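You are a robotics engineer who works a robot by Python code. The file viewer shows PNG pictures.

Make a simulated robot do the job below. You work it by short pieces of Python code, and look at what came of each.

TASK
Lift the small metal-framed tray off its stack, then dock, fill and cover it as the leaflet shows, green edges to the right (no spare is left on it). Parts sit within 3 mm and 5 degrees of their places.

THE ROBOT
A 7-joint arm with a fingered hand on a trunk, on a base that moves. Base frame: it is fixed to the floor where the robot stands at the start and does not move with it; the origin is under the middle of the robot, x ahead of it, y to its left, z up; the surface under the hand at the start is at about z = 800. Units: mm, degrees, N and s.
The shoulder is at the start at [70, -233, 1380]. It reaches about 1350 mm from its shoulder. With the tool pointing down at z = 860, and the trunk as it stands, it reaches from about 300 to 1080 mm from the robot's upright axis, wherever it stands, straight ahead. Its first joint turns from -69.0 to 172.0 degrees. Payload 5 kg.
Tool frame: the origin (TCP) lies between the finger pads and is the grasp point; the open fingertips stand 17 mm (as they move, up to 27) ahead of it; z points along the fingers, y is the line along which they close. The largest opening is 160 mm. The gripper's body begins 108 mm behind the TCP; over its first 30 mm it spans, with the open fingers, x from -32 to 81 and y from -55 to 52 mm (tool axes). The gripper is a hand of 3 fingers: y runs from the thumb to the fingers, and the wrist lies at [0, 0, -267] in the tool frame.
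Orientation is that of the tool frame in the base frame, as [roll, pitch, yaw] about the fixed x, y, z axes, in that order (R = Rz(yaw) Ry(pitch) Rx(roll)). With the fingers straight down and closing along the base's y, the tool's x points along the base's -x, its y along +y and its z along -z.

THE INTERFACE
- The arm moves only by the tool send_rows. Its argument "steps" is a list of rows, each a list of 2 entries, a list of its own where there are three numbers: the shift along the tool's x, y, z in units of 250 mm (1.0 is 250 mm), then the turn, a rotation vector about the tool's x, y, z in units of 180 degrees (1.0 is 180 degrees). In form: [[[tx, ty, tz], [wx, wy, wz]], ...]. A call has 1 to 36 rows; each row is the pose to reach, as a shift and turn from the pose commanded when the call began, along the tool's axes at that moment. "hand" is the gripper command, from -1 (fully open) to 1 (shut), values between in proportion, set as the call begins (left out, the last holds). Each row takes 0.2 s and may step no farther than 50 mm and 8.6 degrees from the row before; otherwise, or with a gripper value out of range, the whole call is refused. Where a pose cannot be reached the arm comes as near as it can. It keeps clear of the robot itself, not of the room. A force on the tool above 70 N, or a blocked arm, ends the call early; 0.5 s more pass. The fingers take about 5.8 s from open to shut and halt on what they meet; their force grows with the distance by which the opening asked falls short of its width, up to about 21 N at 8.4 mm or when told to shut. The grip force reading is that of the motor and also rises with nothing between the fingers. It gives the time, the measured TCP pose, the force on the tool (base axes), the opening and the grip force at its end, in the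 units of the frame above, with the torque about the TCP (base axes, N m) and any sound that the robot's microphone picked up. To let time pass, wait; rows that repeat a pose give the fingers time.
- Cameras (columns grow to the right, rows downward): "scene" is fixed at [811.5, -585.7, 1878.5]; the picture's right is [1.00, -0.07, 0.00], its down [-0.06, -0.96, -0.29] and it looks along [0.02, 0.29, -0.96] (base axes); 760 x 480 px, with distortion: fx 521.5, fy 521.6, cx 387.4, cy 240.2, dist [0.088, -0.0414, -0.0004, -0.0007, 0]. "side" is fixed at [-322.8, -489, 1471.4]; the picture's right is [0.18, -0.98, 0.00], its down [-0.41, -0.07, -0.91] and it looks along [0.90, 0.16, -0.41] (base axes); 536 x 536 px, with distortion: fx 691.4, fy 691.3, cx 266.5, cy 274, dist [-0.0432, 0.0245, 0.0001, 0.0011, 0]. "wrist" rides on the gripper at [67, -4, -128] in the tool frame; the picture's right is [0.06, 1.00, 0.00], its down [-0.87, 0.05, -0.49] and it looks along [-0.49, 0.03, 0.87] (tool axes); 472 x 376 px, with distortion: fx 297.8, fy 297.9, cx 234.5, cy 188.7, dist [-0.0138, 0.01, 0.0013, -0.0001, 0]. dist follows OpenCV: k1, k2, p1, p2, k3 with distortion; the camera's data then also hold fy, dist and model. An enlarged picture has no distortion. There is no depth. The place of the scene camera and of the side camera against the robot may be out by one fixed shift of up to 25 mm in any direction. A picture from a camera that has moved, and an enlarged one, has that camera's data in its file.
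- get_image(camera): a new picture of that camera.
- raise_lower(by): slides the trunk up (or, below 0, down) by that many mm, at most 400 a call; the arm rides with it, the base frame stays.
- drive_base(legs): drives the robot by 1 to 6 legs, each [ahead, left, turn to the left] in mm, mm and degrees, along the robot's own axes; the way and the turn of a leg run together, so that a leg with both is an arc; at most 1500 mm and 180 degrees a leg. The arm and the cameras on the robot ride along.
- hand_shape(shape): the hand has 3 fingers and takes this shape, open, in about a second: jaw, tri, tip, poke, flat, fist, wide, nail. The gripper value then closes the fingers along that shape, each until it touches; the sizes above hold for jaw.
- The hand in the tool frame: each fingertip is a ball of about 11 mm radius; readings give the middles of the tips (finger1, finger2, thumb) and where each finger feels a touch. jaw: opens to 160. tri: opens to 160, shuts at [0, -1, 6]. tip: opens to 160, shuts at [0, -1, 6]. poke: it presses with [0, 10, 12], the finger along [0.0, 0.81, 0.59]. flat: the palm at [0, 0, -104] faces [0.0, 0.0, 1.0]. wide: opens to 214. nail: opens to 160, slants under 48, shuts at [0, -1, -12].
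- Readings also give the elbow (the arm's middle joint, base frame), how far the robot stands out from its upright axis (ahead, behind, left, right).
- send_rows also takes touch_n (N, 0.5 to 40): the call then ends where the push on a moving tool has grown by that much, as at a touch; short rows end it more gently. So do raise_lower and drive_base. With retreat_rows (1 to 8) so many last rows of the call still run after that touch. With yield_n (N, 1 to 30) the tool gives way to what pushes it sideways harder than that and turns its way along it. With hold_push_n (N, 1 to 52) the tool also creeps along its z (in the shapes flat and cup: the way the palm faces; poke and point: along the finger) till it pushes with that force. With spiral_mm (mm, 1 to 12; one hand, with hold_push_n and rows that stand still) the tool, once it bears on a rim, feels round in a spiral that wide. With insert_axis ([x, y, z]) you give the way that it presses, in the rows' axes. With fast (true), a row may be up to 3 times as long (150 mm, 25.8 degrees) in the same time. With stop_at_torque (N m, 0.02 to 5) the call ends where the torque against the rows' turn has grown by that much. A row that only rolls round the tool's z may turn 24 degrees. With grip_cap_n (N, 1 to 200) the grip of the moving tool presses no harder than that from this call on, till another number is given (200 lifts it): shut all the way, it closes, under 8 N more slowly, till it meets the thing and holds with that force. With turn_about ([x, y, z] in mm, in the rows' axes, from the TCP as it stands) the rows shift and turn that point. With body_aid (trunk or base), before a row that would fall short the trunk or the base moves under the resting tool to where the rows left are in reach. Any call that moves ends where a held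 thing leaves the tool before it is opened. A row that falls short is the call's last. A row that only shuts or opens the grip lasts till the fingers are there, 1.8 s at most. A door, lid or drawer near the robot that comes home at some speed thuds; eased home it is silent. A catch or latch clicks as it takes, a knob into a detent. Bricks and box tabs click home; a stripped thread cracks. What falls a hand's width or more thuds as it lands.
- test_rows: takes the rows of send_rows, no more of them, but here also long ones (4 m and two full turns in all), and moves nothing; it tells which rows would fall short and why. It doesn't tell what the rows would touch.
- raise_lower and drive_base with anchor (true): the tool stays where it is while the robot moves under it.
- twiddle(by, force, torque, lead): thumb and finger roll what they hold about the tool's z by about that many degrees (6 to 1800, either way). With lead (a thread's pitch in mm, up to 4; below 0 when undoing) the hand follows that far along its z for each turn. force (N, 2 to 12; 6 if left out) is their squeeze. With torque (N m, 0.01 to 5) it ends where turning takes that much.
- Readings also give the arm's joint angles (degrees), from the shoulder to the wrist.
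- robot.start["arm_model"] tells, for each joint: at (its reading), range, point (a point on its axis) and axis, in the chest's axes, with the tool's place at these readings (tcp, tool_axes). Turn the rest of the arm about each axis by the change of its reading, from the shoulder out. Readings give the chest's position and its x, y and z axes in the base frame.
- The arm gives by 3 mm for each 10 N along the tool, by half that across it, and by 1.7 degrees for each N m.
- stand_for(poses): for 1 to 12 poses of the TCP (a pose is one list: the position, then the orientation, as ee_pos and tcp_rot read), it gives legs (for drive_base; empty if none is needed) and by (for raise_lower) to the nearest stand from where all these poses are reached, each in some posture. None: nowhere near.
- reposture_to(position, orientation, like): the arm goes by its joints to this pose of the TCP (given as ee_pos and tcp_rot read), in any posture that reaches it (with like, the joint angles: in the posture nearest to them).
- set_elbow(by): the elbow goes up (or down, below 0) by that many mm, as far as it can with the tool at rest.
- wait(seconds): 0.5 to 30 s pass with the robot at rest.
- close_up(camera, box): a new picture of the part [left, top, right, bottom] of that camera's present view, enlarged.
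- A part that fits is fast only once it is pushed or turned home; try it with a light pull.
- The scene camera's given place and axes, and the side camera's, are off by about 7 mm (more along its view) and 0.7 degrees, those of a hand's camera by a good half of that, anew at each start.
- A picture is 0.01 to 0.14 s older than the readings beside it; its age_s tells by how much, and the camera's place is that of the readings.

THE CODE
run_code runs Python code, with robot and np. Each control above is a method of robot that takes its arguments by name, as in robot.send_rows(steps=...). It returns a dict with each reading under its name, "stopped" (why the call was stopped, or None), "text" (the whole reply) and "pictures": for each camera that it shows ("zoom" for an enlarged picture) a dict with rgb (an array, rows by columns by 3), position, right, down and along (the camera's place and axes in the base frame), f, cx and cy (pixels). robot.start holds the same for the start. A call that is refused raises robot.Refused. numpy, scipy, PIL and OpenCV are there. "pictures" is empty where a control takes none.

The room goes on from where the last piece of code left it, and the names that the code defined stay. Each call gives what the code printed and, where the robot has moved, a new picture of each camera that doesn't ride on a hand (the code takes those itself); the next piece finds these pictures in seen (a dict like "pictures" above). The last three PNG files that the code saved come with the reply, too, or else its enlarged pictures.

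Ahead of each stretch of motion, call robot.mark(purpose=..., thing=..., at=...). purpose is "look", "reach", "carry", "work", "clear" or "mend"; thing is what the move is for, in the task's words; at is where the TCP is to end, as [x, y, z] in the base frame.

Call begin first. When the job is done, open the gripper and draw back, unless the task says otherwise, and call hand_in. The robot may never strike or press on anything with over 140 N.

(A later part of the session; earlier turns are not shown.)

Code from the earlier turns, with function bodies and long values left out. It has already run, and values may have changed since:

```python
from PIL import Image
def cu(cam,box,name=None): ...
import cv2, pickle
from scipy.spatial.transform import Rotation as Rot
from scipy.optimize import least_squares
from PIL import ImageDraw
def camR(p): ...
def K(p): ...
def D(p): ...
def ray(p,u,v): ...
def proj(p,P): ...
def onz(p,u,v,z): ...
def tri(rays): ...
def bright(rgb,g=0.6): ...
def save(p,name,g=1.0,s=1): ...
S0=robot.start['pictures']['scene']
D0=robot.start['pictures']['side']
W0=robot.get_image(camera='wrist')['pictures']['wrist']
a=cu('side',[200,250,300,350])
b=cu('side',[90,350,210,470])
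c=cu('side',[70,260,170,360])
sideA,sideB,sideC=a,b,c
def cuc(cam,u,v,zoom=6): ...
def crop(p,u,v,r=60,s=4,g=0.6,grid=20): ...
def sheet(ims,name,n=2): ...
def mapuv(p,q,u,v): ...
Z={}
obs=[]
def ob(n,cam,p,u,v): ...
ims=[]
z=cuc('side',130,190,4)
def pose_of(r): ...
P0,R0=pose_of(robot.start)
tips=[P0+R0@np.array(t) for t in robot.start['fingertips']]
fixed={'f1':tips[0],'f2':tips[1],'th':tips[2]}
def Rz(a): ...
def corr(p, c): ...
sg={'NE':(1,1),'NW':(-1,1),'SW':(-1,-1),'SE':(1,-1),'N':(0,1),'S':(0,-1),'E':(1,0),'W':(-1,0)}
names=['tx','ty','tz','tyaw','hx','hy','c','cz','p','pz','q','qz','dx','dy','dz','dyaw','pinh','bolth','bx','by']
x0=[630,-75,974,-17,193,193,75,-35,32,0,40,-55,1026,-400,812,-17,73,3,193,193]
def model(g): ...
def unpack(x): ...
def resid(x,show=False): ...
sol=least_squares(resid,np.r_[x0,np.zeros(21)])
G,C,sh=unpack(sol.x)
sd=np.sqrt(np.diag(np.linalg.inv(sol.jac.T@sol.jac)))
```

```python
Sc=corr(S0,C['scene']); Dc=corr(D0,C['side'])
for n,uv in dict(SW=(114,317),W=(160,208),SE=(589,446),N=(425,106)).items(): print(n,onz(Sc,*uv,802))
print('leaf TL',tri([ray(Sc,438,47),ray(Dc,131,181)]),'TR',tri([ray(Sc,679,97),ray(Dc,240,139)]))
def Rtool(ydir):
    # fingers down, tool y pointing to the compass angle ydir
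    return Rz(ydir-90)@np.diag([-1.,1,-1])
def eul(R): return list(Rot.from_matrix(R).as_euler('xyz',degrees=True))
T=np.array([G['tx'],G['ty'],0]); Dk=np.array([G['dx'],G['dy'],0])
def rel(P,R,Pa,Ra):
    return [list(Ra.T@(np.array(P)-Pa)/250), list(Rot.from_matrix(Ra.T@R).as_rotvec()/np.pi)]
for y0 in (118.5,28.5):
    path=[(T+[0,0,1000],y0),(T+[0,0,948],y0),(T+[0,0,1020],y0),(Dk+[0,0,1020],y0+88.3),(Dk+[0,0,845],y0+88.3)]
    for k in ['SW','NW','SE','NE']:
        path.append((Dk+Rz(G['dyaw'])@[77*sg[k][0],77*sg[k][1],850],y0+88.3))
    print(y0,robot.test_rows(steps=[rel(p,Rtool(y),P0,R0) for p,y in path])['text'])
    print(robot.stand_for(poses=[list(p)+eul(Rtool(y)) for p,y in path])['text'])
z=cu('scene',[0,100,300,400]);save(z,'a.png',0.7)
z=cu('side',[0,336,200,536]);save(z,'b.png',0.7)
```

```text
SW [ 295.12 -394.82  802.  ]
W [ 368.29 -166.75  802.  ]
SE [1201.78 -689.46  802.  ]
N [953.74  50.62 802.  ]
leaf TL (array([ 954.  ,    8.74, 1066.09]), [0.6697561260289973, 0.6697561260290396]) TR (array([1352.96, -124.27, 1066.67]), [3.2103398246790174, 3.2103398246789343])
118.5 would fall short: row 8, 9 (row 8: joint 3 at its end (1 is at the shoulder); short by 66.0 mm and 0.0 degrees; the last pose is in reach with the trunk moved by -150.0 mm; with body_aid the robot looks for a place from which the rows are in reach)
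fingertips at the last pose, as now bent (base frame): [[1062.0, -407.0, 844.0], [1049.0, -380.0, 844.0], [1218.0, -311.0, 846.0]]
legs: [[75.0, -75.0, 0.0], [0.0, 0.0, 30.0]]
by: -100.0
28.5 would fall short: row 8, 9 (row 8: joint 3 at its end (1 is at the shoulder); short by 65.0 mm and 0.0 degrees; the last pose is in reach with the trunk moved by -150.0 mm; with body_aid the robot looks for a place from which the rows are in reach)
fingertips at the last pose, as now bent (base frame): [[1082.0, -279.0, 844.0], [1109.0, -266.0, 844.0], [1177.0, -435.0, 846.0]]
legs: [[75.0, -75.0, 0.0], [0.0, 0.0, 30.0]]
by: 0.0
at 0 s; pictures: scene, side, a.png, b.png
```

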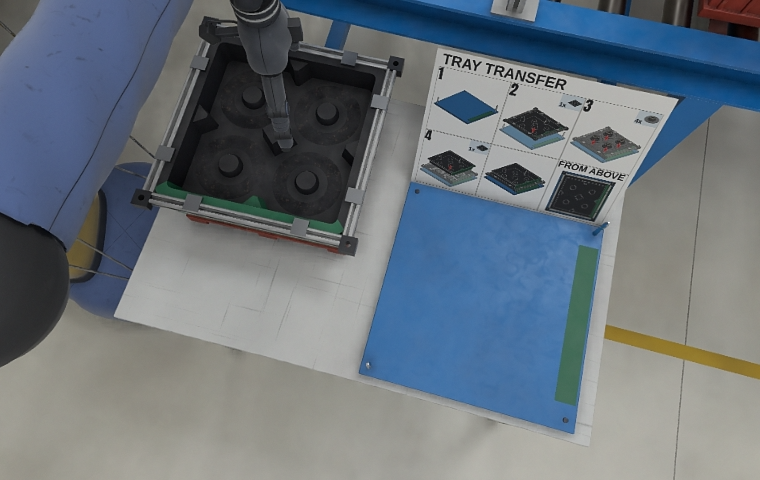

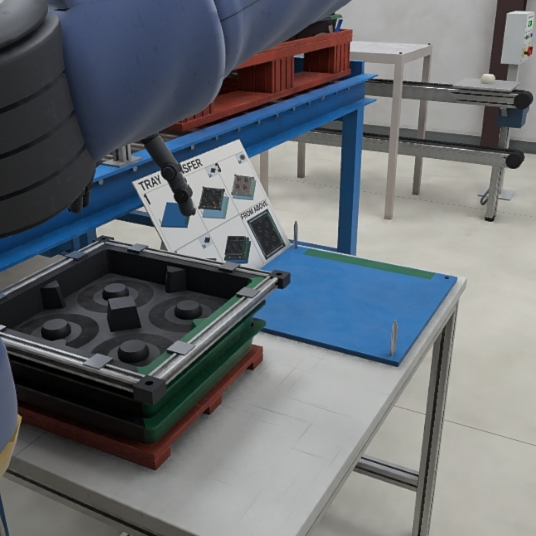

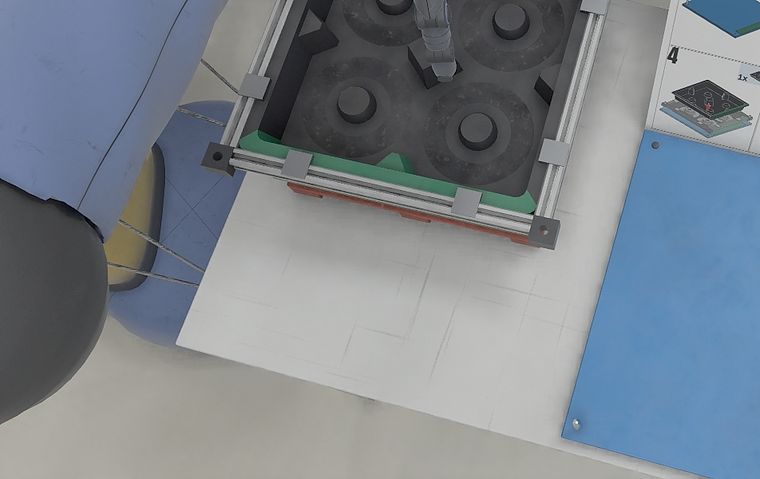

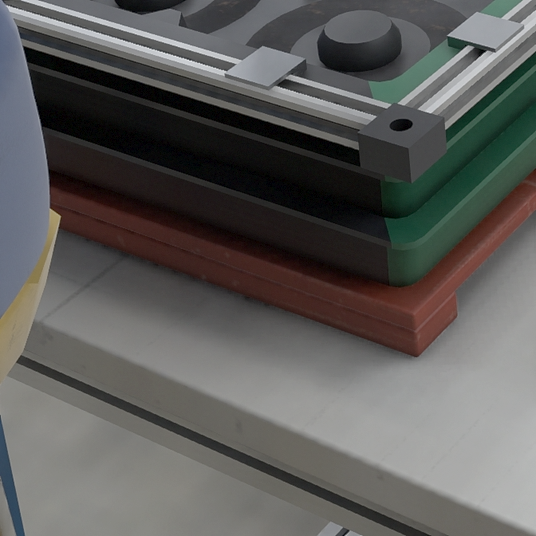

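```python
AM=robot.start['arm_model']
qa=np.array(AM['at']); rng=np.array(AM['range']); pts=np.array(AM['point']); axs=np.array(AM['axis']); axs/=np.linalg.norm(axs,axis=1)[:,None]
chest0=np.array(robot.start['chest position']); chR=np.array(robot.start['chest axes']).T
def fk(q,dz=0,all=False):
    R=np.eye(3);t=np.zeros(3);J=[]
    for i in range(7):
        J.append(R@pts[i]+t)
        Ri=cv2.Rodrigues(axs[i]*np.radians(q[i]-qa[i]))[0]
        t=t+R@(pts[i]-Ri@pts[i]); R=R@Ri
    w=lambda p: chest0+[0,0,dz]+chR@p
    P=w(R@np.array(AM['tcp'])+t); Rt=chR@R@np.array(AM['tool_axes']).T
    return (P,Rt,[w(j) for j in J]) if all else (P,Rt)
print(fk(qa,0,True))
from scipy.optimize import minimize
def best(P,R,dz,q0=None):
    def eq(x):
        p,r=fk(x[:7],dz); return np.r_[(p-P)/10,np.degrees(cv2.Rodrigues(r@R.T)[0].ravel())]
    q0=qa if q0 is None else q0
    s=minimize(lambda x:-x[7],np.r_[q0,0],constraints=[dict(type='eq',fun=eq),dict(type='ineq',fun=lambda x:np.r_[x[:7]-rng[:,0]-x[7],rng[:,1]-x[:7]-x[7]])],method='SLSQP',options=dict(maxiter=80))
    return s.x,np.abs(eq(s.x)).max()
seat=lambda k: Dk+Rz(G['dyaw'])@[77*sg[k][0],77*sg[k][1],0]
src=lambda k: T+Rz(G['tyaw'])@[77*sg[k][0],77*sg[k][1],0]
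for dz in (0,-100,-150,-200):
    print('dz',dz)
    for n,p in dict(Thi=T+[0,0,1030],Dlo=Dk+[0,0,845],Dhi=Dk+[0,0,1020],NElo=seat('NE')+[0,0,845],NEhi=seat('NE')+[0,0,960],SElo=seat('SE')+[0,0,845],sSWhi=src('SW')+[0,0,1020]).items():
        x,e=best(p,Rtool(90),dz); print('  ',n,x,round(e,2),fk(x[:7],dz,True)[2][3])
```

```text
(array([ 681.98,  -89.44, 1116.03]), array([[-1.,  0.,  0.],
       [ 0.,  1., -0.],
       [-0., -0., -1.]]), [array([  69.21, -145.1 , 1379.74]), array([  69.21, -233.01, 1379.75]), array([ 206.32, -320.45, 1424.02]), array([ 546.71, -492.8 , 1525.75]), array([ 659.96,  -85.43, 1474.56]), array([ 680.93,  -88.82, 1382.75]), array([ 681.17,  -88.94, 1327.74])])
dz 0
   Thi [ 102.04   30.97 -104.45  117.7   -78.      5.35   85.98    3.28] 0.0 [ 560.48 -490.73 1474.86]
   Dlo [  82.11   11.37 -125.51   12.9   -71.5    33.52    9.62    2.9 ] 0.0 [ 617.54 -313.77 1281.64]
   Dhi [ 100.24   19.08 -133.76   38.13  -70.76   37.3    21.74   13.24] 0.0 [ 604.89 -390.9  1450.  ]
   NElo [ 8.13e+01  6.48e+00 -1.79e+02  8.80e+00  3.83e-01  7.24e+01  8.57e+01 -2.03e+16] 2.68 [ 615.16 -295.8  1258.03]
   NEhi [ 8.61e+01  6.23e+00 -1.80e+02  8.62e+00 -1.06e-01  7.74e+01  8.32e+01 -7.07e+14] 0.41 [ 623.64 -293.81 1304.08]
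   SElo [ 7.95e+01  1.51e+01 -1.81e+02  8.43e+00  1.22e+01  7.06e+01  8.71e+01 -3.83e+15] 0.45 [ 595.19 -380.5  1244.04]
   sSWhi [ 101.59   38.   -104.47  132.01  -78.53    1.95   93.04    2.99] 0.0 [ 526.61 -550.06 1463.9 ]
dz -100
   Thi [ 108.94   31.52 -100.28  118.18  -82.17   14.06   86.17    1.83] 0.0 [ 542.54 -495.04 1435.03]
   Dlo [  94.56   18.71 -131.25   35.15  -68.25   34.39   21.63   15.75] 0.0 [ 610.47 -386.37 1297.9 ]
   Dhi [ 100.97   16.97 -120.43   25.97  -87.83   28.92    6.71   -3.83] 0.0 [ 609.47 -365.92 1364.99]
   NElo [ 8.49e+01  6.36e+00 -1.79e+02  8.13e+00 -1.32e-01  7.73e+01  8.35e+01 -3.62e+11] 0.76 [ 621.9  -294.91 1193.  ]
   NEhi [  91.85    4.79 -177.1     9.59  -21.65   81.67   63.85  -79.69] 0.0 [ 629.92 -278.09 1260.15]
   SElo [  89.33   13.51 -169.91   17.08  -29.9    69.75   48.02  -22.91] 0.0 [ 616.32 -357.87 1236.25]
   sSWhi [ 117.73   37.24 -109.65  133.35  -73.35   14.31   94.4    10.65] 0.0 [ 489.82 -544.69 1486.52]
dz -150
   Thi [ 130.94   25.64 -123.48  119.19  -60.48   25.33   89.29   23.52] 0.0 [ 475.57 -447.74 1554.67]
   Dlo [  98.43   19.12 -132.85   37.5   -69.85   36.16   21.91   14.15] 0.0 [ 606.79 -390.91 1283.51]
   Dhi [ 108.6    15.26 -141.74   33.85  -78.74   48.26   15.06    5.26] 0.0 [ 597.95 -358.39 1376.45]
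   NElo [  88.29    5.79 -178.18    9.48   -8.45   78.7    75.86  -31.18] 0.0 [ 626.69 -288.56 1175.42]
   NEhi [  95.94    4.73 -177.72   12.58  -22.65   82.8    63.04  -30.72] 0.0 [ 629.91 -277.93 1250.19]
   SElo [  93.33   13.49 -169.4    19.56  -35.67   70.25   43.09  -22.4 ] 0.0 [ 618.15 -357.34 1224.51]
   sSWhi [113.79  39.08 -97.23 132.6  -83.27  18.86  93.46   0.73] 0.0 [ 491.59 -558.06 1410.71]
dz -200
   Thi [ 135.67   25.37 -123.71  118.12  -60.71   30.49   88.42   23.29] 0.0 [ 448.19 -445.34 1537.66]
   Dlo [ 101.96   18.88 -134.75   38.42  -71.75   38.61   21.37   12.25] 0.0 [ 603.02 -389.49 1265.64]
   Dhi [ 107.74   10.24 -149.83   22.82  -86.47   58.22    4.6    -2.83] 0.0 [ 608.73 -314.3  1318.05]
   NElo [  91.38    4.97 -176.92   10.28  -19.87   80.54   65.48  -29.92] 0.0 [ 629.61 -279.71 1155.59]
   NEhi [  97.58    4.59 -179.42   10.52  -21.88   86.81   63.67  -88.4 ] 0.0 [ 629.11 -277.67 1216.23]
   SElo [  94.1    12.43 -170.35   15.35  -43.5    74.62   35.82  -23.35] 0.0 [ 620.24 -347.81 1181.95]
   sSWhi [117.91  39.13 -95.38 131.4  -84.87  24.34  92.34  -0.87] 0.0 [ 476.74 -558.37 1391.57]
at 0 s; pictures: none, as the robot has not moved
```

```python
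z=cu('scene',[0,110,300,380]); zc=corr(z,C['scene'])
im=Image.fromarray(bright(z['rgb'],0.7)).resize((1520,2*z['rgb'].shape[0]),Image.BICUBIC); d=ImageDraw.Draw(im)
a=np.radians(np.arange(-120,100,5))
for h,col in ((50,'red'),(200,'yellow'),(350,'lime')):
    uv=proj(zc,np.c_[280*np.cos(a),280*np.sin(a),a*0+h])*2
    d.line([tuple(p) for p in uv],fill=col)
    uv=proj(zc,[[0,-280,h],[280,-280,h],[280,280,h]])*2
    d.line([tuple(p) for p in uv],fill=col)
im.save('a.png')
z=cu('side',[0,0,536,536]); save(z,'b.png',0.7,2)
```

```text
at 0 s; pictures: a.png, b.png
```

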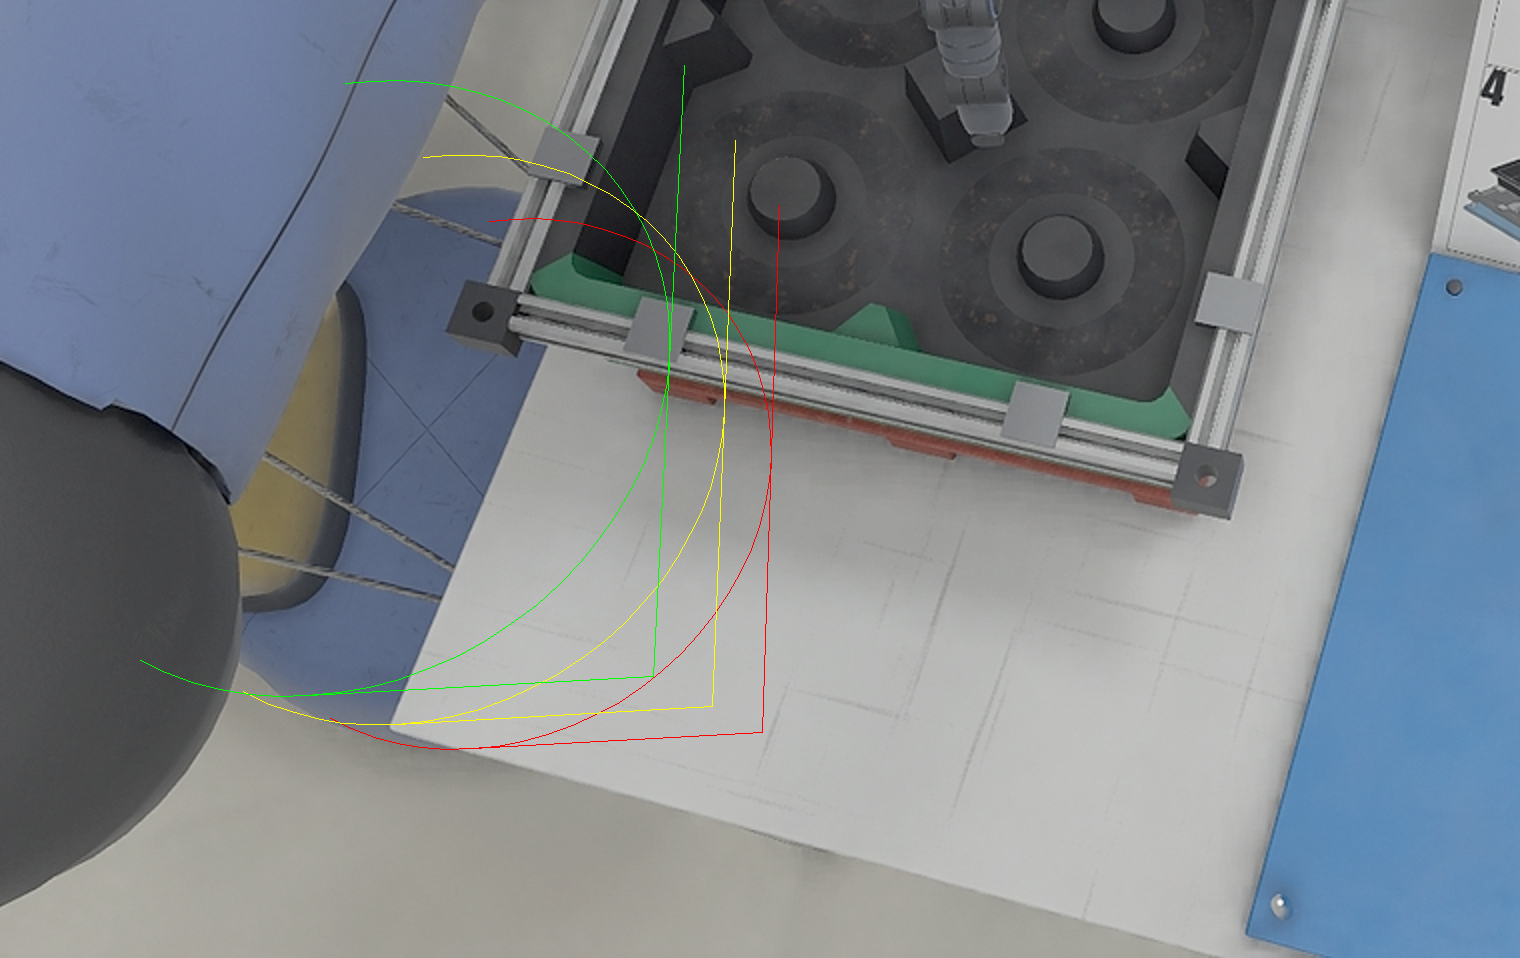

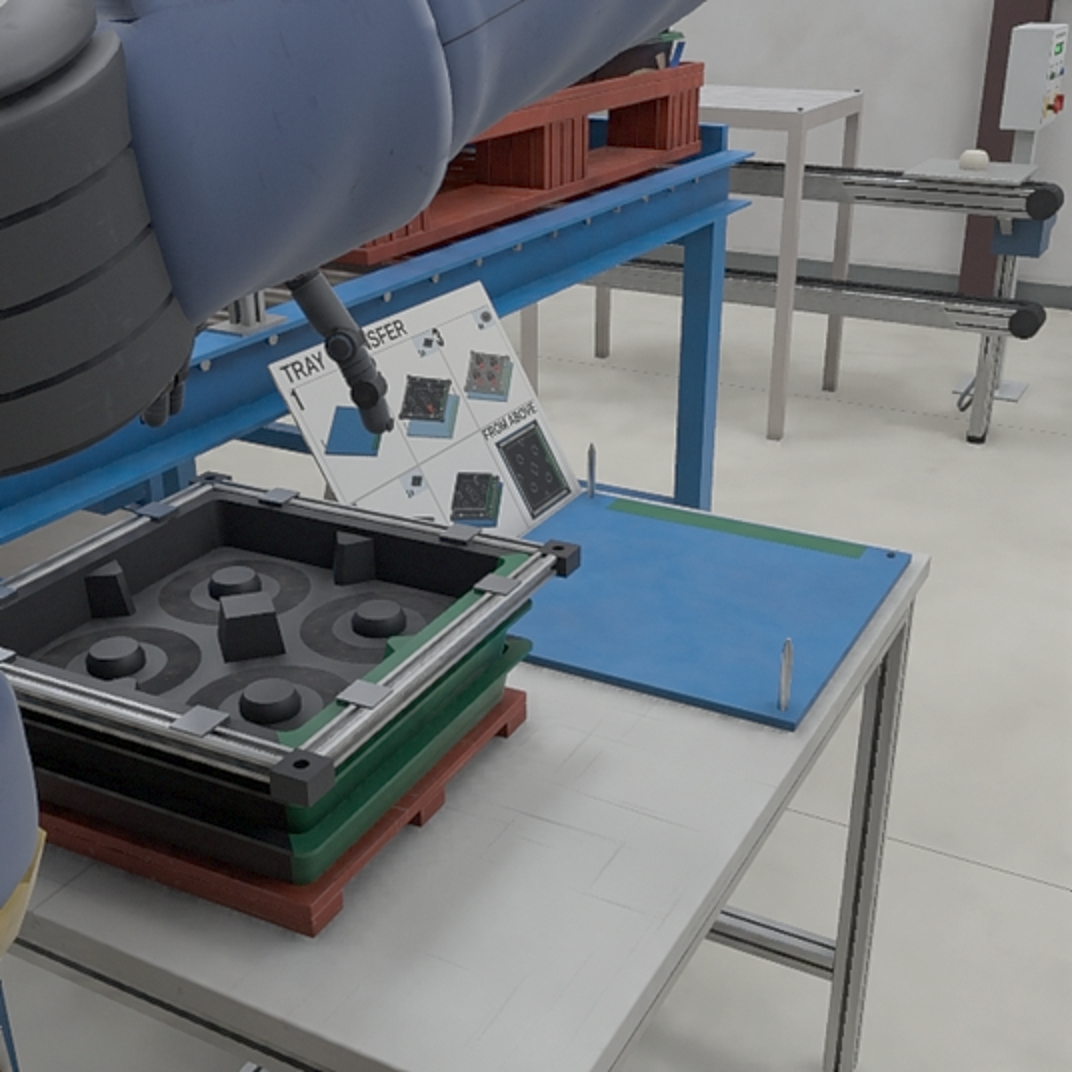

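```python
import time
def best2(P,R,dz,base):
    B=Rz(base[2]); Pl=B.T@(P-[base[0],base[1],0]); Rl=B.T@R
    r=np.hypot(Pl[0]-70,Pl[1]+233)
    q0=np.array([115,30,-120,120,-65,10,85.]) if r<750 else np.array([98,20,-130,50,-65,35,25.])
    x,e=best(Pl,Rl,dz,q0)
    return max(x[7],-99) if e<0.05 else -99, x
PP=dict(Thi=T+[0,0,1030],Tlo=T+[0,0,905],Dlo=Dk+[0,0,845],Dhi=Dk+[0,0,1000],NElo=seat('NE')+[0,0,845],NEhi=seat('NE')+[0,0,940],SElo=seat('SE')+[0,0,845],sSWhi=src('SW')+[0,0,1000],sSWlo=src('SW')+[0,0,905],sNWlo=src('NW')+[0,0,905])
t0=time.time()
print(list(PP))
for base in [(80,0,0),(80,-60,0),(70,-80,5),(60,-100,10),(50,-140,10)]:
    for dz in (0,-60):
        print(base,dz,np.array([best2(p,Rtool(100),dz,base)[0] for p in PP.values()]).round(0))
print(time.time()-t0)
```

```text
['Thi', 'Tlo', 'Dlo', 'Dhi', 'NElo', 'NEhi', 'SElo', 'sSWhi', 'sSWlo', 'sNWlo']
(80, 0, 0) 0 [ 3.  3.  3.  3.  5. 15.  6.  2.  7.  3.]
(80, 0, 0) -60 [ 3.  3.  3. 15.  9. 13. 18.  1.  3.  3.]
(80, -60, 0) 0 [3. 3. 3. 3. 6. 3. 3. 5. 7. 7.]
(80, -60, 0) -60 [ 3.  3.  3.  3. 16. 11.  3.  3.  6.  7.]
(70, -80, 5) 0 [ 3.  3.  3. 18. 19. 17.  6.  3.  7.  3.]
(70, -80, 5) -60 [ 3.  3.  3.  7.  3.  3. 19.  3.  5.  3.]
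(60, -100, 10) 0 [ 4.  3.  6.  6.  7.  3.  5.  3.  7. 22.]
(60, -100, 10) -60 [ 3.  3.  6.  5. 18.  3.  5.  2.  3.  3.]
(50, -140, 10) 0 [ 4.  3. 23.  7. 19.  3.  6.  3.  3.  3.]
(50, -140, 10) -60 [ 3.  3.  7.  6.  3. 15.  6.  3.  3.  3.]
0.8294782638549805
at 0 s; pictures: none, as the robot has not moved
```

```python
def best2(P,R,dz,base):
    B=Rz(base[2]); Pl=B.T@(P-[base[0],base[1],0]); Rl=B.T@R
    r=np.hypot(Pl[0]-70,Pl[1]+233)
    q0=np.array([115,30,-120,120,-65,10,85.]) if r<750 else np.array([98,20,-130,50,-65,35,25.])
    def f(q):
        p,r=fk(q,dz); m=np.minimum(q-rng[:,0],rng[:,1]-q)
        return np.r_[(p-Pl)*3,10*np.degrees(cv2.Rodrigues(r@Rl.T)[0].ravel()),10*np.exp(-m/8)]
    s=least_squares(f,q0); q=s.x; m=np.minimum(q-rng[:,0],rng[:,1]-q)
    return (m.min() if np.abs(s.fun[:6]).max()<6 else -99),q
print(list(PP))
for base in [(0,0,0),(80,0,0),(80,-60,0),(70,-80,5),(60,-100,10),(50,-140,10)]:
    for dz in (0,-60):
        print(base,dz,np.array([best2(p,Rtool(100),dz,base)[0] for p in PP.values()]).round(0))
for n,p in PP.items(): print(n,best2(p,Rtool(100),0,(80,-60,0))[1])
```

```text
['Thi', 'Tlo', 'Dlo', 'Dhi', 'NElo', 'NEhi', 'SElo', 'sSWhi', 'sSWlo', 'sNWlo']
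(0, 0, 0) 0 [ 23.  23.  17.  14. -99. -99. -99.  12.  16.  25.]
(0, 0, 0) -60 [ 23.  23.  16.  11. -99. -99. -99.  11.  13.  25.]
(80, 0, 0) 0 [15. 19. 21. 17.  9. 15. 19.  2.  7. 18.]
(80, 0, 0) -60 [14. 17. 20. 15. 15. 13. 17.  1.  4. 15.]
(80, -60, 0) 0 [17. 22. 22. 18. 14. 15. 20.  5.  9. 22.]
(80, -60, 0) -60 [17. 19. 20. 16. 16. 14. 18.  3.  6. 19.]
(70, -80, 5) 0 [17. 21. 22. 17. 18. 16. 20.  4.  8. 22.]
(70, -80, 5) -60 [16. 19. 20. 15. 17. 14. 18.  3.  5. 19.]
(60, -100, 10) 0 [17. 21. 22. 17. 19. 17. 21.  4.  8. 22.]
(60, -100, 10) -60 [16. 18. 20. 14. 18. 15. 18.  2.  5. 19.]
(50, -140, 10) 0 [20. 24. 22. 17. 18. 16. 21.  7. 11. 25.]
(50, -140, 10) -60 [19. 22. 20. 15. 17. 14. 18.  6.  8. 24.]
Thi [ 116.45   19.74 -120.8   126.52  -58.73    8.11   92.22]
Tlo [ 103.04   18.93 -122.5   122.13  -59.63   -3.71   88.61]
Dlo [  92.22   27.15 -123.59   59.3   -62.14   17.72   25.98]
Dhi [ 105.25   28.11 -128.34   66.03  -66.42   24.55   28.52]
NElo [  84.71    6.9  -133.28   20.6   -65.36   37.89   14.37]
NEhi [  93.33   11.17 -131.05   32.12  -68.73   35.33   16.57]
SElo [  88.34   23.49 -125.75   37.94  -64.38   26.84   11.14]
sSWhi [ 112.3    24.52 -119.67  139.39  -61.89   -1.08   99.27]
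sSWlo [ 101.48   23.56 -122.7   135.16  -62.31  -11.49   95.68]
sNWlo [ 103.47    6.98 -121.04  122.08  -58.14   -3.3   100.43]
at 0 s; pictures: none, as the robot has not moved
```

```python
from scipy.spatial.transform import Slerp
cmd=[P0.copy(),R0.copy()]
def show(r):
    P,R=pose_of(r)
    print('t',r['time_s'],'stop',r['stopped'],'| pos',P,'rot',r['tcp_rot'],'ydir',round(np.degrees(np.arctan2(R[1,1],R[0,1])),2),'| F',r['wrist_force'],'M',r['torque'],'| w',r['gripper_width'],'gf',r['gripper_force'])
    print('   cmd',cmd[0],'tips',r['fingertips'],'q',r['joint angles'],'chest z',r['chest position'][2])
    known={'stopped','text','time_s','ee_pos','tcp_rot','wrist_force','torque','gripper_width','gripper_force','shape','fingertips','joint angles','elbow','trunk travel left (down, up)','robot x, y, heading','stands out','chest position','chest axes','pictures'}
    ex={k:v for k,v in r.items() if k not in known}
    if ex: print('   ',ex)
def send(poses,w=None,test=False,**kw):
    global last
    rows=[rel(p,R,*cmd) for p,R in poses]
    rows=[[[float(a) for a in r[0]],[float(a) for a in r[1]]] for r in rows]
    if test: 
        print(len(rows),robot.test_rows(steps=rows)['text']); return
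    if w is not None: kw['hand']=float(np.clip(1-w/80,-1,1))
    r=robot.send_rows(steps=rows,**kw); last=r
    if r['stopped']: cmd[0],cmd[1]=pose_of(r)[0],poses[-1][1]
    else: cmd[0],cmd[1]=np.array(poses[-1][0],float),poses[-1][1]
    show(r); return r
def ease(n): 
    t=np.arange(1,n+1)/n; return t*t*(3-2*t)
def slerp(Ra,Rb,s): return Rot.from_rotvec(Rot.from_matrix(Rb@Ra.T).as_rotvec()*s).as_matrix()@Ra
def line(P,R=None,n=None,start=None):
    Pa,Ra=cmd if start is None else start; R=Ra if R is None else R; P=np.array(P,float)
    if n is None: n=int(max(2,np.ceil(np.linalg.norm(P-Pa)/20),np.ceil(np.degrees(Rot.from_matrix(R@Ra.T).magnitude())/5)))
    return [(Pa+(P-Pa)*s,slerp(Ra,R,s)) for s in ease(n)]
from scipy.interpolate import BSpline
def curve(ctrl,R=None,n=15,turn=(0,1),start=None):
    Pa,Ra=cmd if start is None else start; R=Ra if R is None else R
    c=np.array([Pa]+[np.array(p,float) for p in ctrl]); k=min(2,len(c)-1)
    kn=np.r_[[0]*k,np.linspace(0,1,len(c)-k+1),[1]*k]; u=np.linspace(0,1,600); X=BSpline(kn,c,k)(u)
    L=np.r_[0,np.cumsum(np.linalg.norm(np.diff(X,axis=0),axis=1))]; out=[]
    for i,s in enumerate(ease(n)):
        p=np.array([np.interp(s*L[-1],L,X[:,j]) for j in range(3)])
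        t=np.clip(((i+1)/n-turn[0])/(turn[1]-turn[0]),0,1)
        out.append((p,slerp(Ra,R,t*t*(3-2*t))))
    return out
y0=G['tyaw']+135
robot.mark(purpose='reach',thing='small metal-framed tray',at=[float(T[0]),float(T[1]),948.])
r=send(curve([T+[0,0,1070],T+[0,0,1000]],Rtool(y0),n=16,turn=(0,0.8)),w=76)
W1=robot.get_image(camera='wrist')['pictures']['wrist']
def overlay(p,cam,M,name,s=2,g=0.7):
    q=corr(p,C[cam]); im=Image.fromarray(bright(p['rgb'],g)); im=im.resize((im.width*s,im.height*s),Image.BICUBIC); d=ImageDraw.Draw(im)
    for k,P in M.items():
        X=(P-q['position'])@camR(q)
        if X[2]<=0 or np.abs(X[:2]).max()>X[2]*1.2: continue
        u,v=(proj(q,P)[0]+.5)*s; d.line([(u-4,v),(u+4,v)],fill='red'); d.line([(u,v-4),(u,v+4)],fill='red'); d.text((u+4,v+2),str(k),fill='yellow')
    im.save(name)
overlay(W1,'wrist',model(G),'a.png')
```

```text
t 4.1 stop None | pos [ 644.3  -79.7 1001. ] rot [-179.9, -0.3, -151.7] ydir 118.3 | F [-0.5, -1.0, 0.0] M [0.02, -0.01, -0.03] | w 75.6 gf 0.0
   cmd [ 643.93  -80.66 1000.  ] tips [[14.4, 47.7, 6.1], [-15.4, 48.5, 5.8], [0.2, -50.5, 4.7]] q [109.3, 27.1, -117.5, 118.5, -66.2, 6.5, 60.3] chest z 1377.9
    {"joints allow a turn about the tool's z of": [110.0, -240.0]}
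at 4 s; pictures: scene, side, a.png
```

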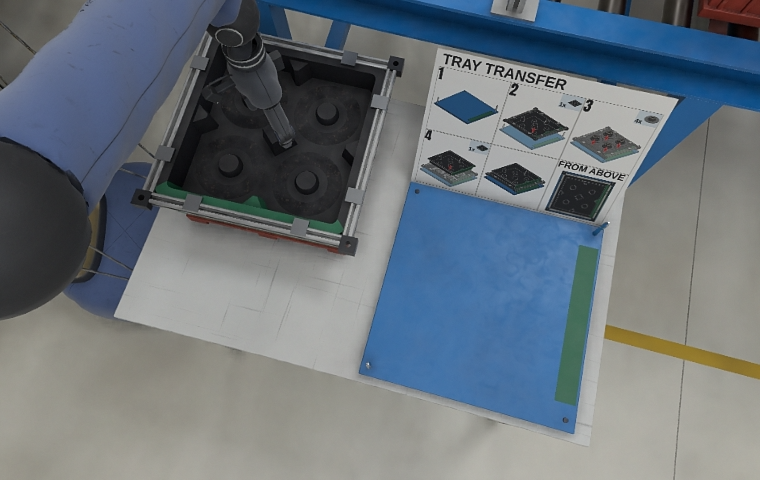

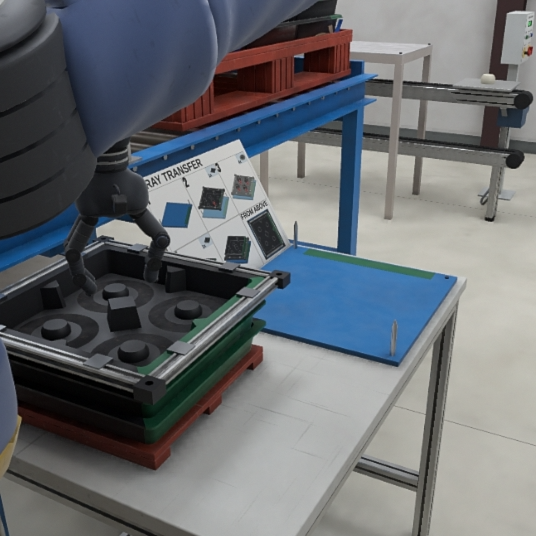

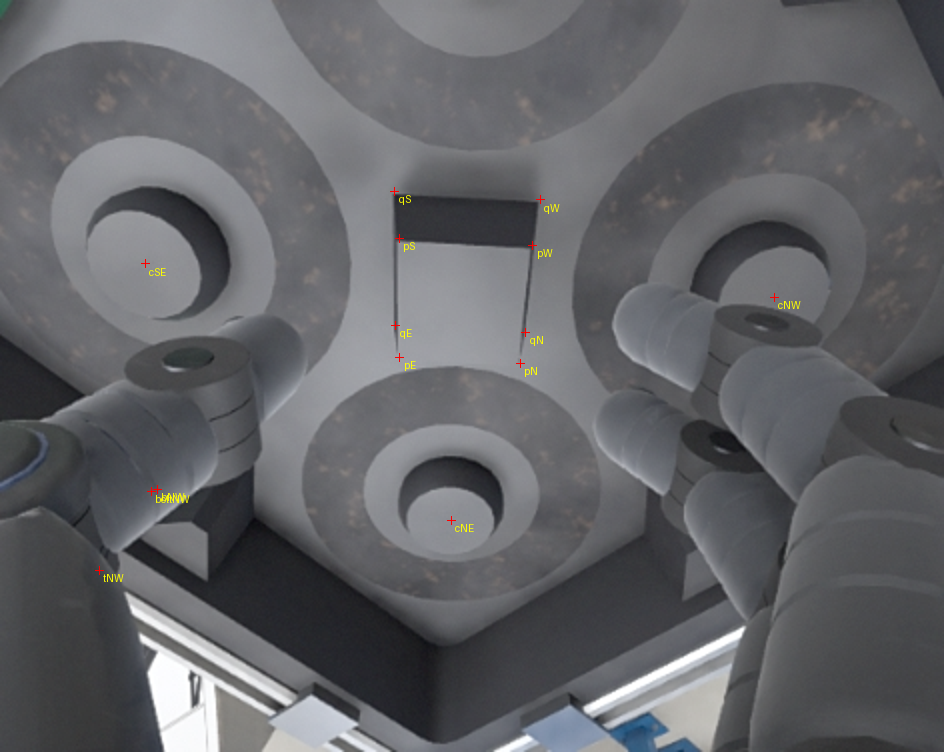

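```python
z=cuc('wrist',232,140,3.5); Z['w1_post']=z; crop(z,236,188,r=188,s=3,g=0.7).save('a.png')
ims=[]
for n,(u,v) in dict(cSE=(72,132),cNE=(225,260)).items():
    z=cuc('wrist',u,v,4); Z['w1_'+n]=z; uv=mapuv(W1,z,u,v)
    ims.append(crop(z,*uv,r=160,s=2,g=0.8))
sheet(ims,'b.png',2)
z=cuc('side',118,268,4.5); Z['sd_f1']=z; crop(z,268,268,r=268,s=2,g=0.5,grid=20).save('c.png')
P1,R1=pose_of(last)
print(proj(corr(z,C['side']),[P1+R1@np.array(t) for t in last['fingertips']]))
print(last['text'])
```

```text
[[143.94 356.72]
 [134.33 323.43]
 [413.32 301.63]]
time_s: 4.1
ee_pos: [644.3, -79.7, 1001.0]
tcp_rot: [-179.9, -0.3, -151.7]
wrist_force: [-0.5, -1.0, 0.0]
torque: [0.02, -0.01, -0.03]
gripper_width: 75.6
gripper_force: 0.0
shape: jaw
fingertips: [[14.4, 47.7, 6.1], [-15.4, 48.5, 5.8], [0.2, -50.5, 4.7]]
joint angles: [109.3, 27.1, -117.5, 118.5, -66.2, 6.5, 60.3]
elbow: [561.1, -460.8, 1531.3]
joints allow a turn about the tool's z of: [110.0, -240.0]
trunk travel left (down, up): [-770.0, 170.0]
robot x, y, heading: [0.2, -0.3, 0.2]
stands out: [700.0, 280.0, 280.0, 556.0]
chest position: [6.1, -3.9, 1377.9]
chest axes: [[1.0, 0.0, -0.0047], [0.0, 1.0, 0.0031], [0.0047, -0.0031, 1.0]]
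at 4 s; pictures: a.png, b.png, c.png
```

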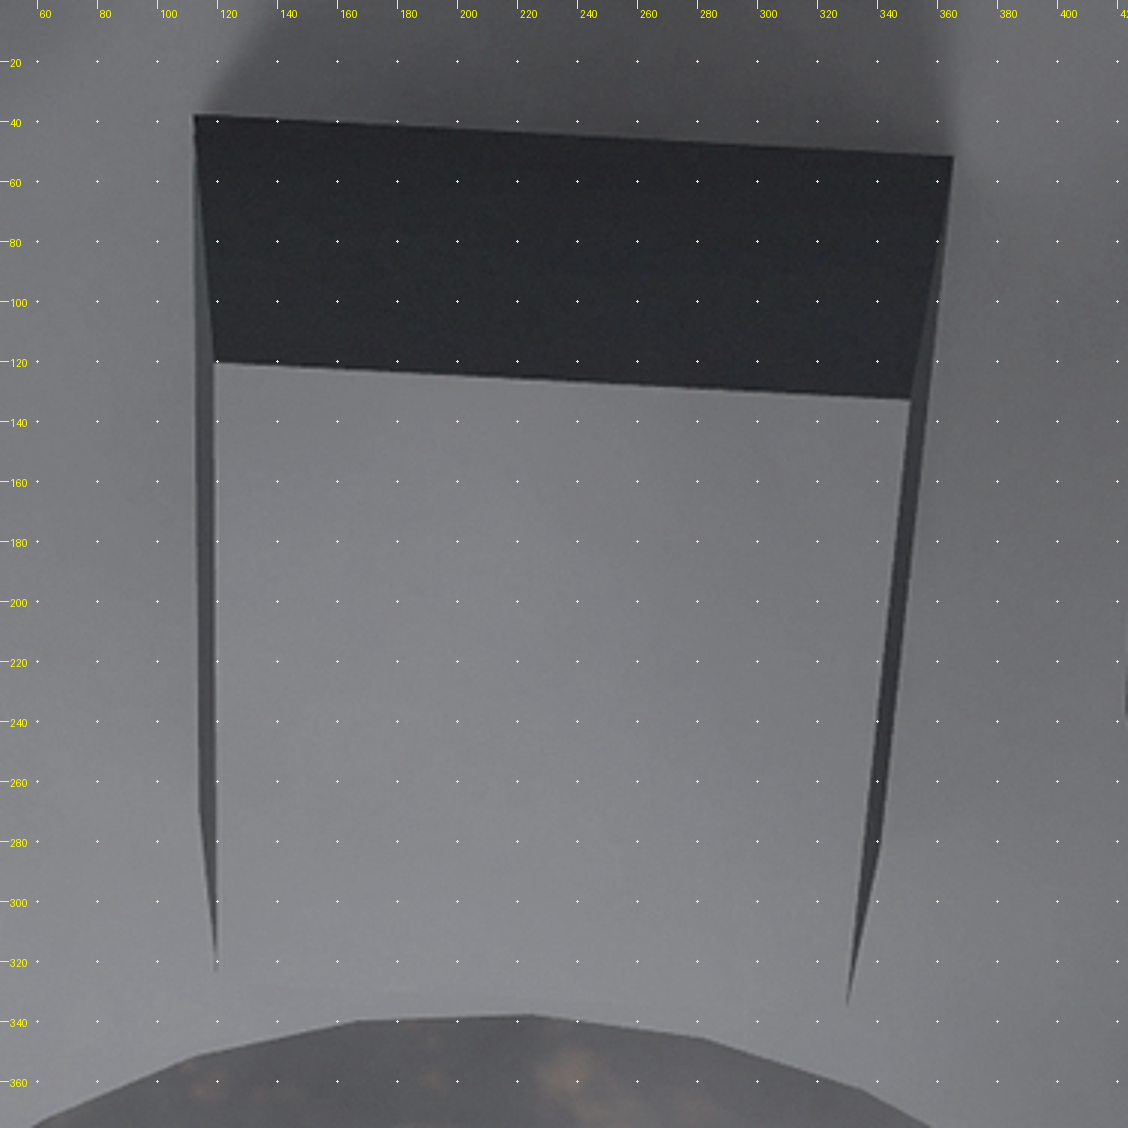

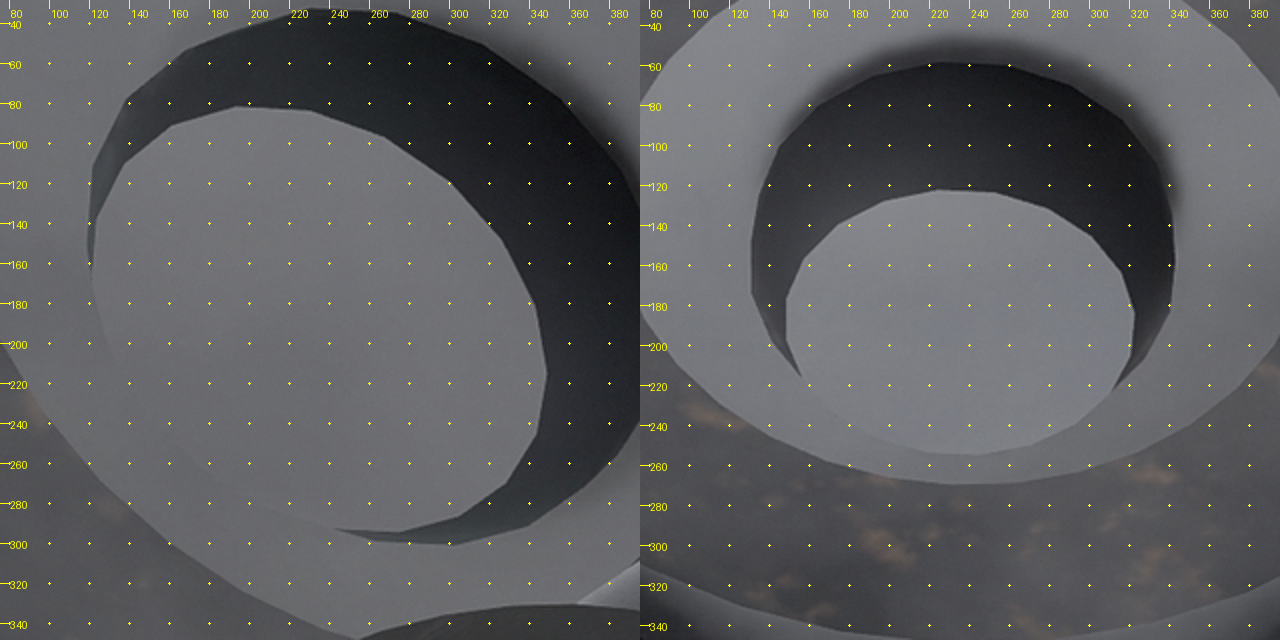

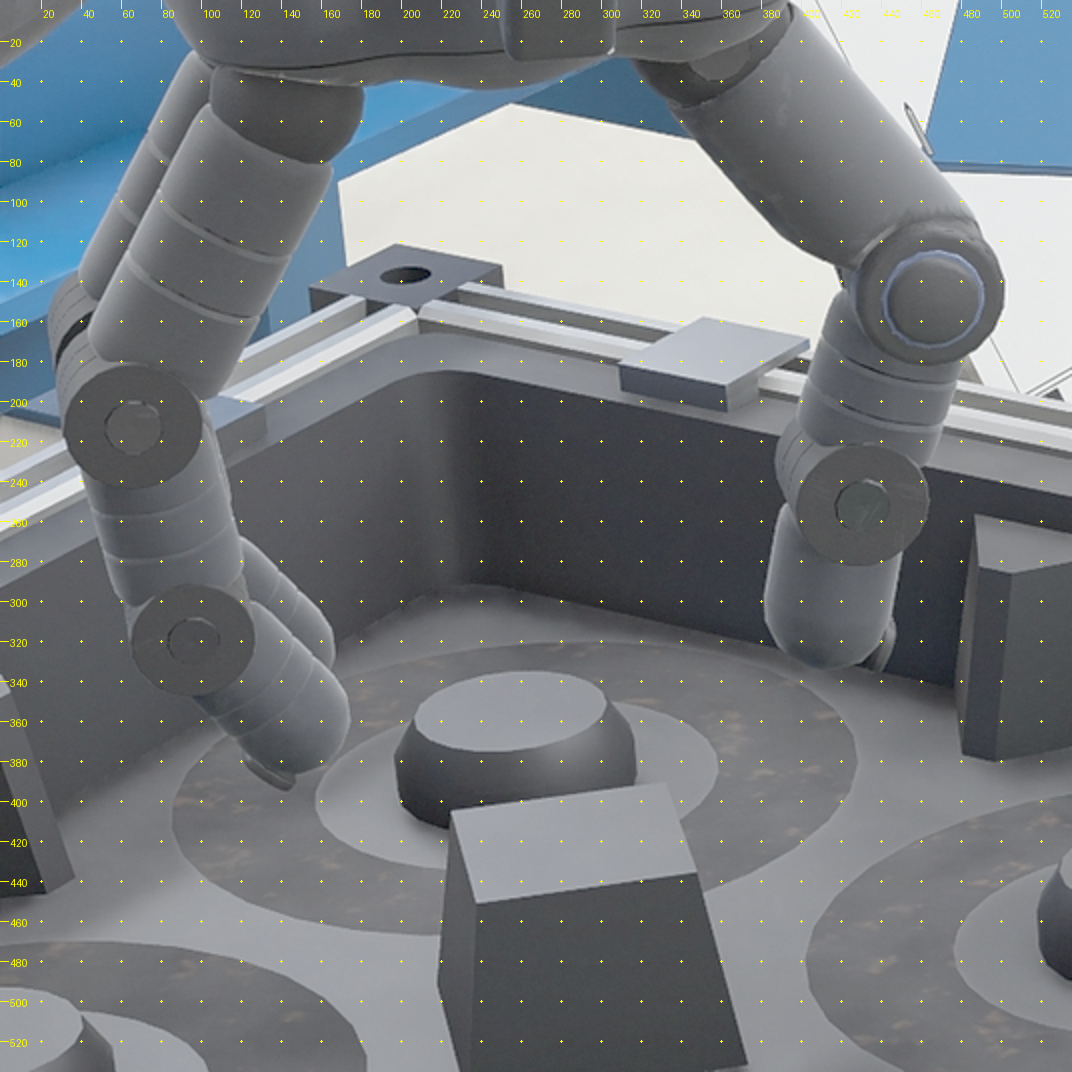

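```python
for n,u,v in [('qS',112,37.5),('qW',365.3,51.5),('pS',118.8,120.3),('pW',351,133),('pE',120,326),('pN',329.7,336.5)]: ob(n,'wrist',Z['w1_post'],u,v)
ob('cSE','wrist',Z['w1_cSE'],235.5,191);ob('cNE','wrist',Z['w1_cNE'],235.5,190.5)
for n,t,uv in zip(['f1b','f2b','thb'],last['fingertips'],[(146,358),(138,324),(413,302)]):
    fixed[n]=P1+R1@np.array(t); ob(n,'side',Z['sd_f1'],*uv)
sol=least_squares(resid,sol.x); G,C,sh=unpack(sol.x)
print({k:round(v,2) for k,v in G.items()},C,sol.cost)
T=np.array([G['tx'],G['ty'],0]); Dk=np.array([G['dx'],G['dy'],0]); y0=G['tyaw']+135
cmd[0],cmd[1]=P1.copy(),slerp(cmd[1],R1,0.7)
zg=G['tz']+G['qz']+21
Rg=Rtool(y0); Pg=T+[0,0,zg]+Rg@[0.2,0.7,0]
print(Pg)
robot.mark(purpose='reach',thing='small metal-framed tray',at=[float(a) for a in Pg])
r=send(line(Pg,Rg,n=8),w=66)
if not r['stopped'] and abs(r['wrist_force'][2])<5:
    r=send([tuple(cmd)]*2,w=0); print(r['text'])
W2=robot.get_image(camera='wrist')['pictures']['wrist']; overlay(W2,'wrist',model(G),'a.png')
z=cuc('side',122,295,4.5); save(z,'b.png',0.5)
```

```text
{'tx': np.float64(644.08), 'ty': np.float64(-79.67), 'tz': np.float64(968.09), 'tyaw': np.float64(-16.55), 'hx': np.float64(191.57), 'hy': np.float64(191.57), 'c': np.float64(76.69), 'cz': np.float64(-34.17), 'p': np.float64(27.92), 'pz': np.float64(-12.33), 'q': np.float64(35.71), 'qz': np.float64(-49.86), 'dx': np.float64(1039.43), 'dy': np.float64(-400.5), 'dz': np.float64(812.73), 'dyaw': np.float64(-18.21), 'pinh': np.float64(71.85), 'bolth': np.float64(2.72), 'bx': np.float64(189.72), 'by': np.float64(189.55)} {'scene': array([13.48,  4.02, 14.38,  0.08,  0.09, -0.45]), 'side': array([ 3.68,  7.04, 20.02,  0.41, -0.02,  0.08]), 'wrist': array([ 3.36, -3.87, -1.06,  0.17, -0.22,  0.2 ])} 14.105520717759717
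[643.57 -79.15 939.23]
t 6.2 stop None | pos [642.  -78.2 938.4] rot [179.8, 0.3, -151.6] ydir 118.4 | F [0.2, -0.3, 0.2] M [-0.02, 0.0, 0.02] | w 65.7 gf 0.1
   cmd [643.57 -79.15 939.23] tips [[14.8, 43.6, 5.9], [-15.3, 43.2, 6.3], [0.1, -45.0, 4.9]] q [104.4, 26.4, -119.7, 117.0, -63.6, 1.1, 59.3] chest z 1380.8
    {"joints allow a turn about the tool's z of": [110.0, -230.0]}
t 8.1 stop None | pos [642.3 -78.7 938.3] rot [179.9, 0.3, -151.6] ydir 118.4 | F [0.7, -1.6, -0.1] M [-0.04, -0.02, 0.01] | w 41.7 gf 21.0
   cmd [643.57 -79.15 939.23] tips [[15.5, 30.8, 6.3], [-14.6, 30.0, 5.7], [0.4, -32.7, 5.0]] q [104.4, 26.4, -119.8, 117.0, -63.6, 1.0, 59.3] chest z 1380.8
    {'mean force': [0.46, -0.44, 0.04], 'touch': [[14.2, 22.2, 7.0], [-15.1, 22.5, 7.0], [-0.2, -24.2, 5.7]], "joints allow a turn about the tool's z of": [110.0, -230.0]}
time_s: 8.1
ee_pos: [642.3, -78.7, 938.3]
tcp_rot: [179.9, 0.3, -151.6]
wrist_force: [0.7, -1.6, -0.1]
mean force: [0.46, -0.44, 0.04]
torque: [-0.04, -0.02, 0.01]
gripper_width: 41.7
gripper_force: 21.0
shape: jaw
fingertips: [[15.5, 30.8, 6.3], [-14.6, 30.0, 5.7], [0.4, -32.7, 5.0]]
touch: [[14.2, 22.2, 7.0], [-15.1, 22.5, 7.0], [-0.2, -24.2, 5.7]]
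joint angles: [104.4, 26.4, -119.8, 117.0, -63.6, 1.0, 59.3]
elbow: [574.6, -454.2, 1487.3]
joints allow a turn about the tool's z of: [110.0, -230.0]
trunk travel left (down, up): [-770.0, 170.0]
robot x, y, heading: [0.2, -0.3, 0.2]
stands out: [695.0, 280.0, 280.0, 550.0]
chest position: [5.9, -4.3, 1380.8]
chest axes: [[1.0, 0.0, -0.0048], [0.0001, 1.0, 0.0032], [0.0048, -0.0032, 1.0]]
at 8 s; pictures: scene, side, a.png, b.png
```

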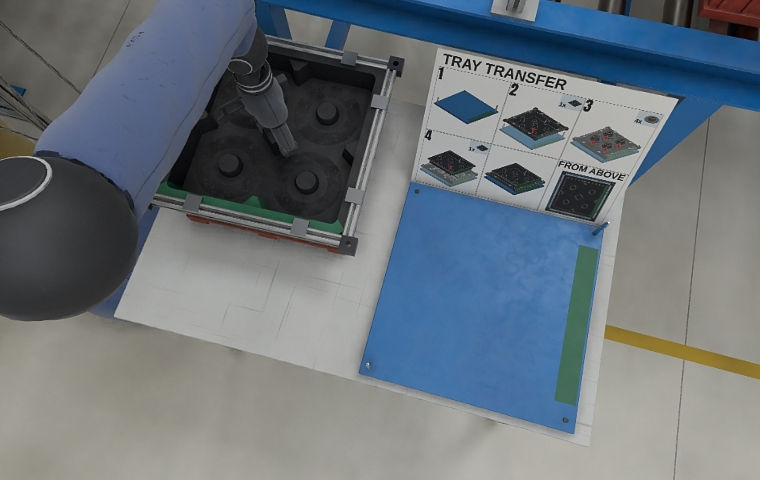

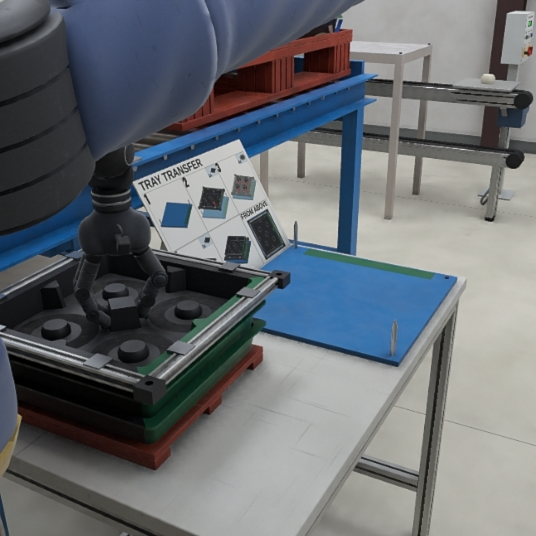

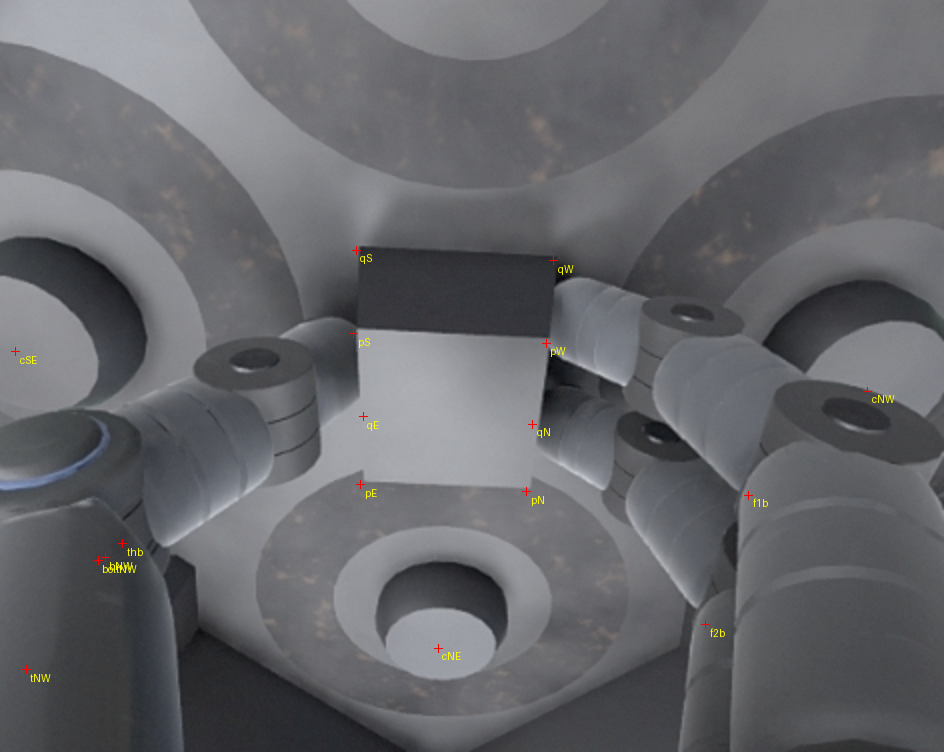

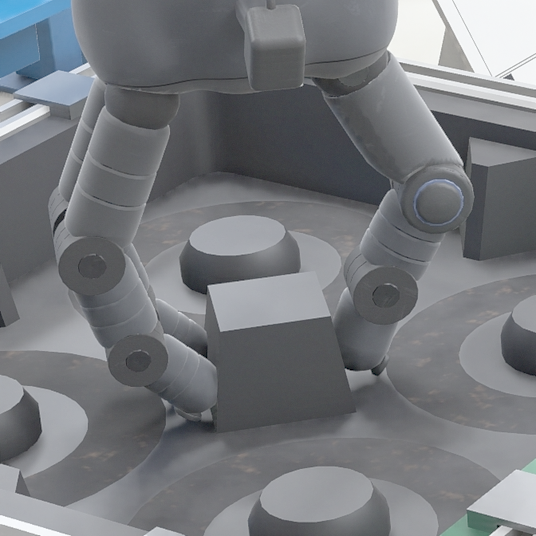

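```python
Pgrasp,Rgrasp=cmd[0].copy(),cmd[1].copy()
robot.mark(purpose='carry',thing='small metal-framed tray',at=[float(Dk[0]),float(Dk[1]),838.])
r=send(line(cmd[0]+[0,0,58],n=9))
W3=robot.get_image(camera='wrist')['pictures']['wrist']; save(W3,'a.png',0.7,2)
z=cu('side',[0,170,310,480]); save(z,'b.png',0.6,2)
```

```text
t 9.8 stop stopped in row 7: the held thing left the tool; the commanded pose is now the measured one | pos [642.7 -76.4 988.2] rot [179.9, 0.3, -151.6] ydir 118.4 | F [-0.2, 0.2, -0.2] M [0.01, 0.02, 0.01] | w 14.3 gf 0.1
   cmd [642.7 -76.4 988.2] tips [[15.4, 15.0, 5.0], [-14.6, 14.7, 4.6], [0.2, -15.0, 3.3]] q [108.1, 27.0, -117.9, 118.4, -65.4, 4.9, 60.3] chest z 1381.3
    {"joints allow a turn about the tool's z of": [110.0, -240.0], 'stopped in row 7': 'the held thing left the tool; the commanded pose is now the measured one'}
at 10 s; pictures: scene, side, a.png, b.png
```

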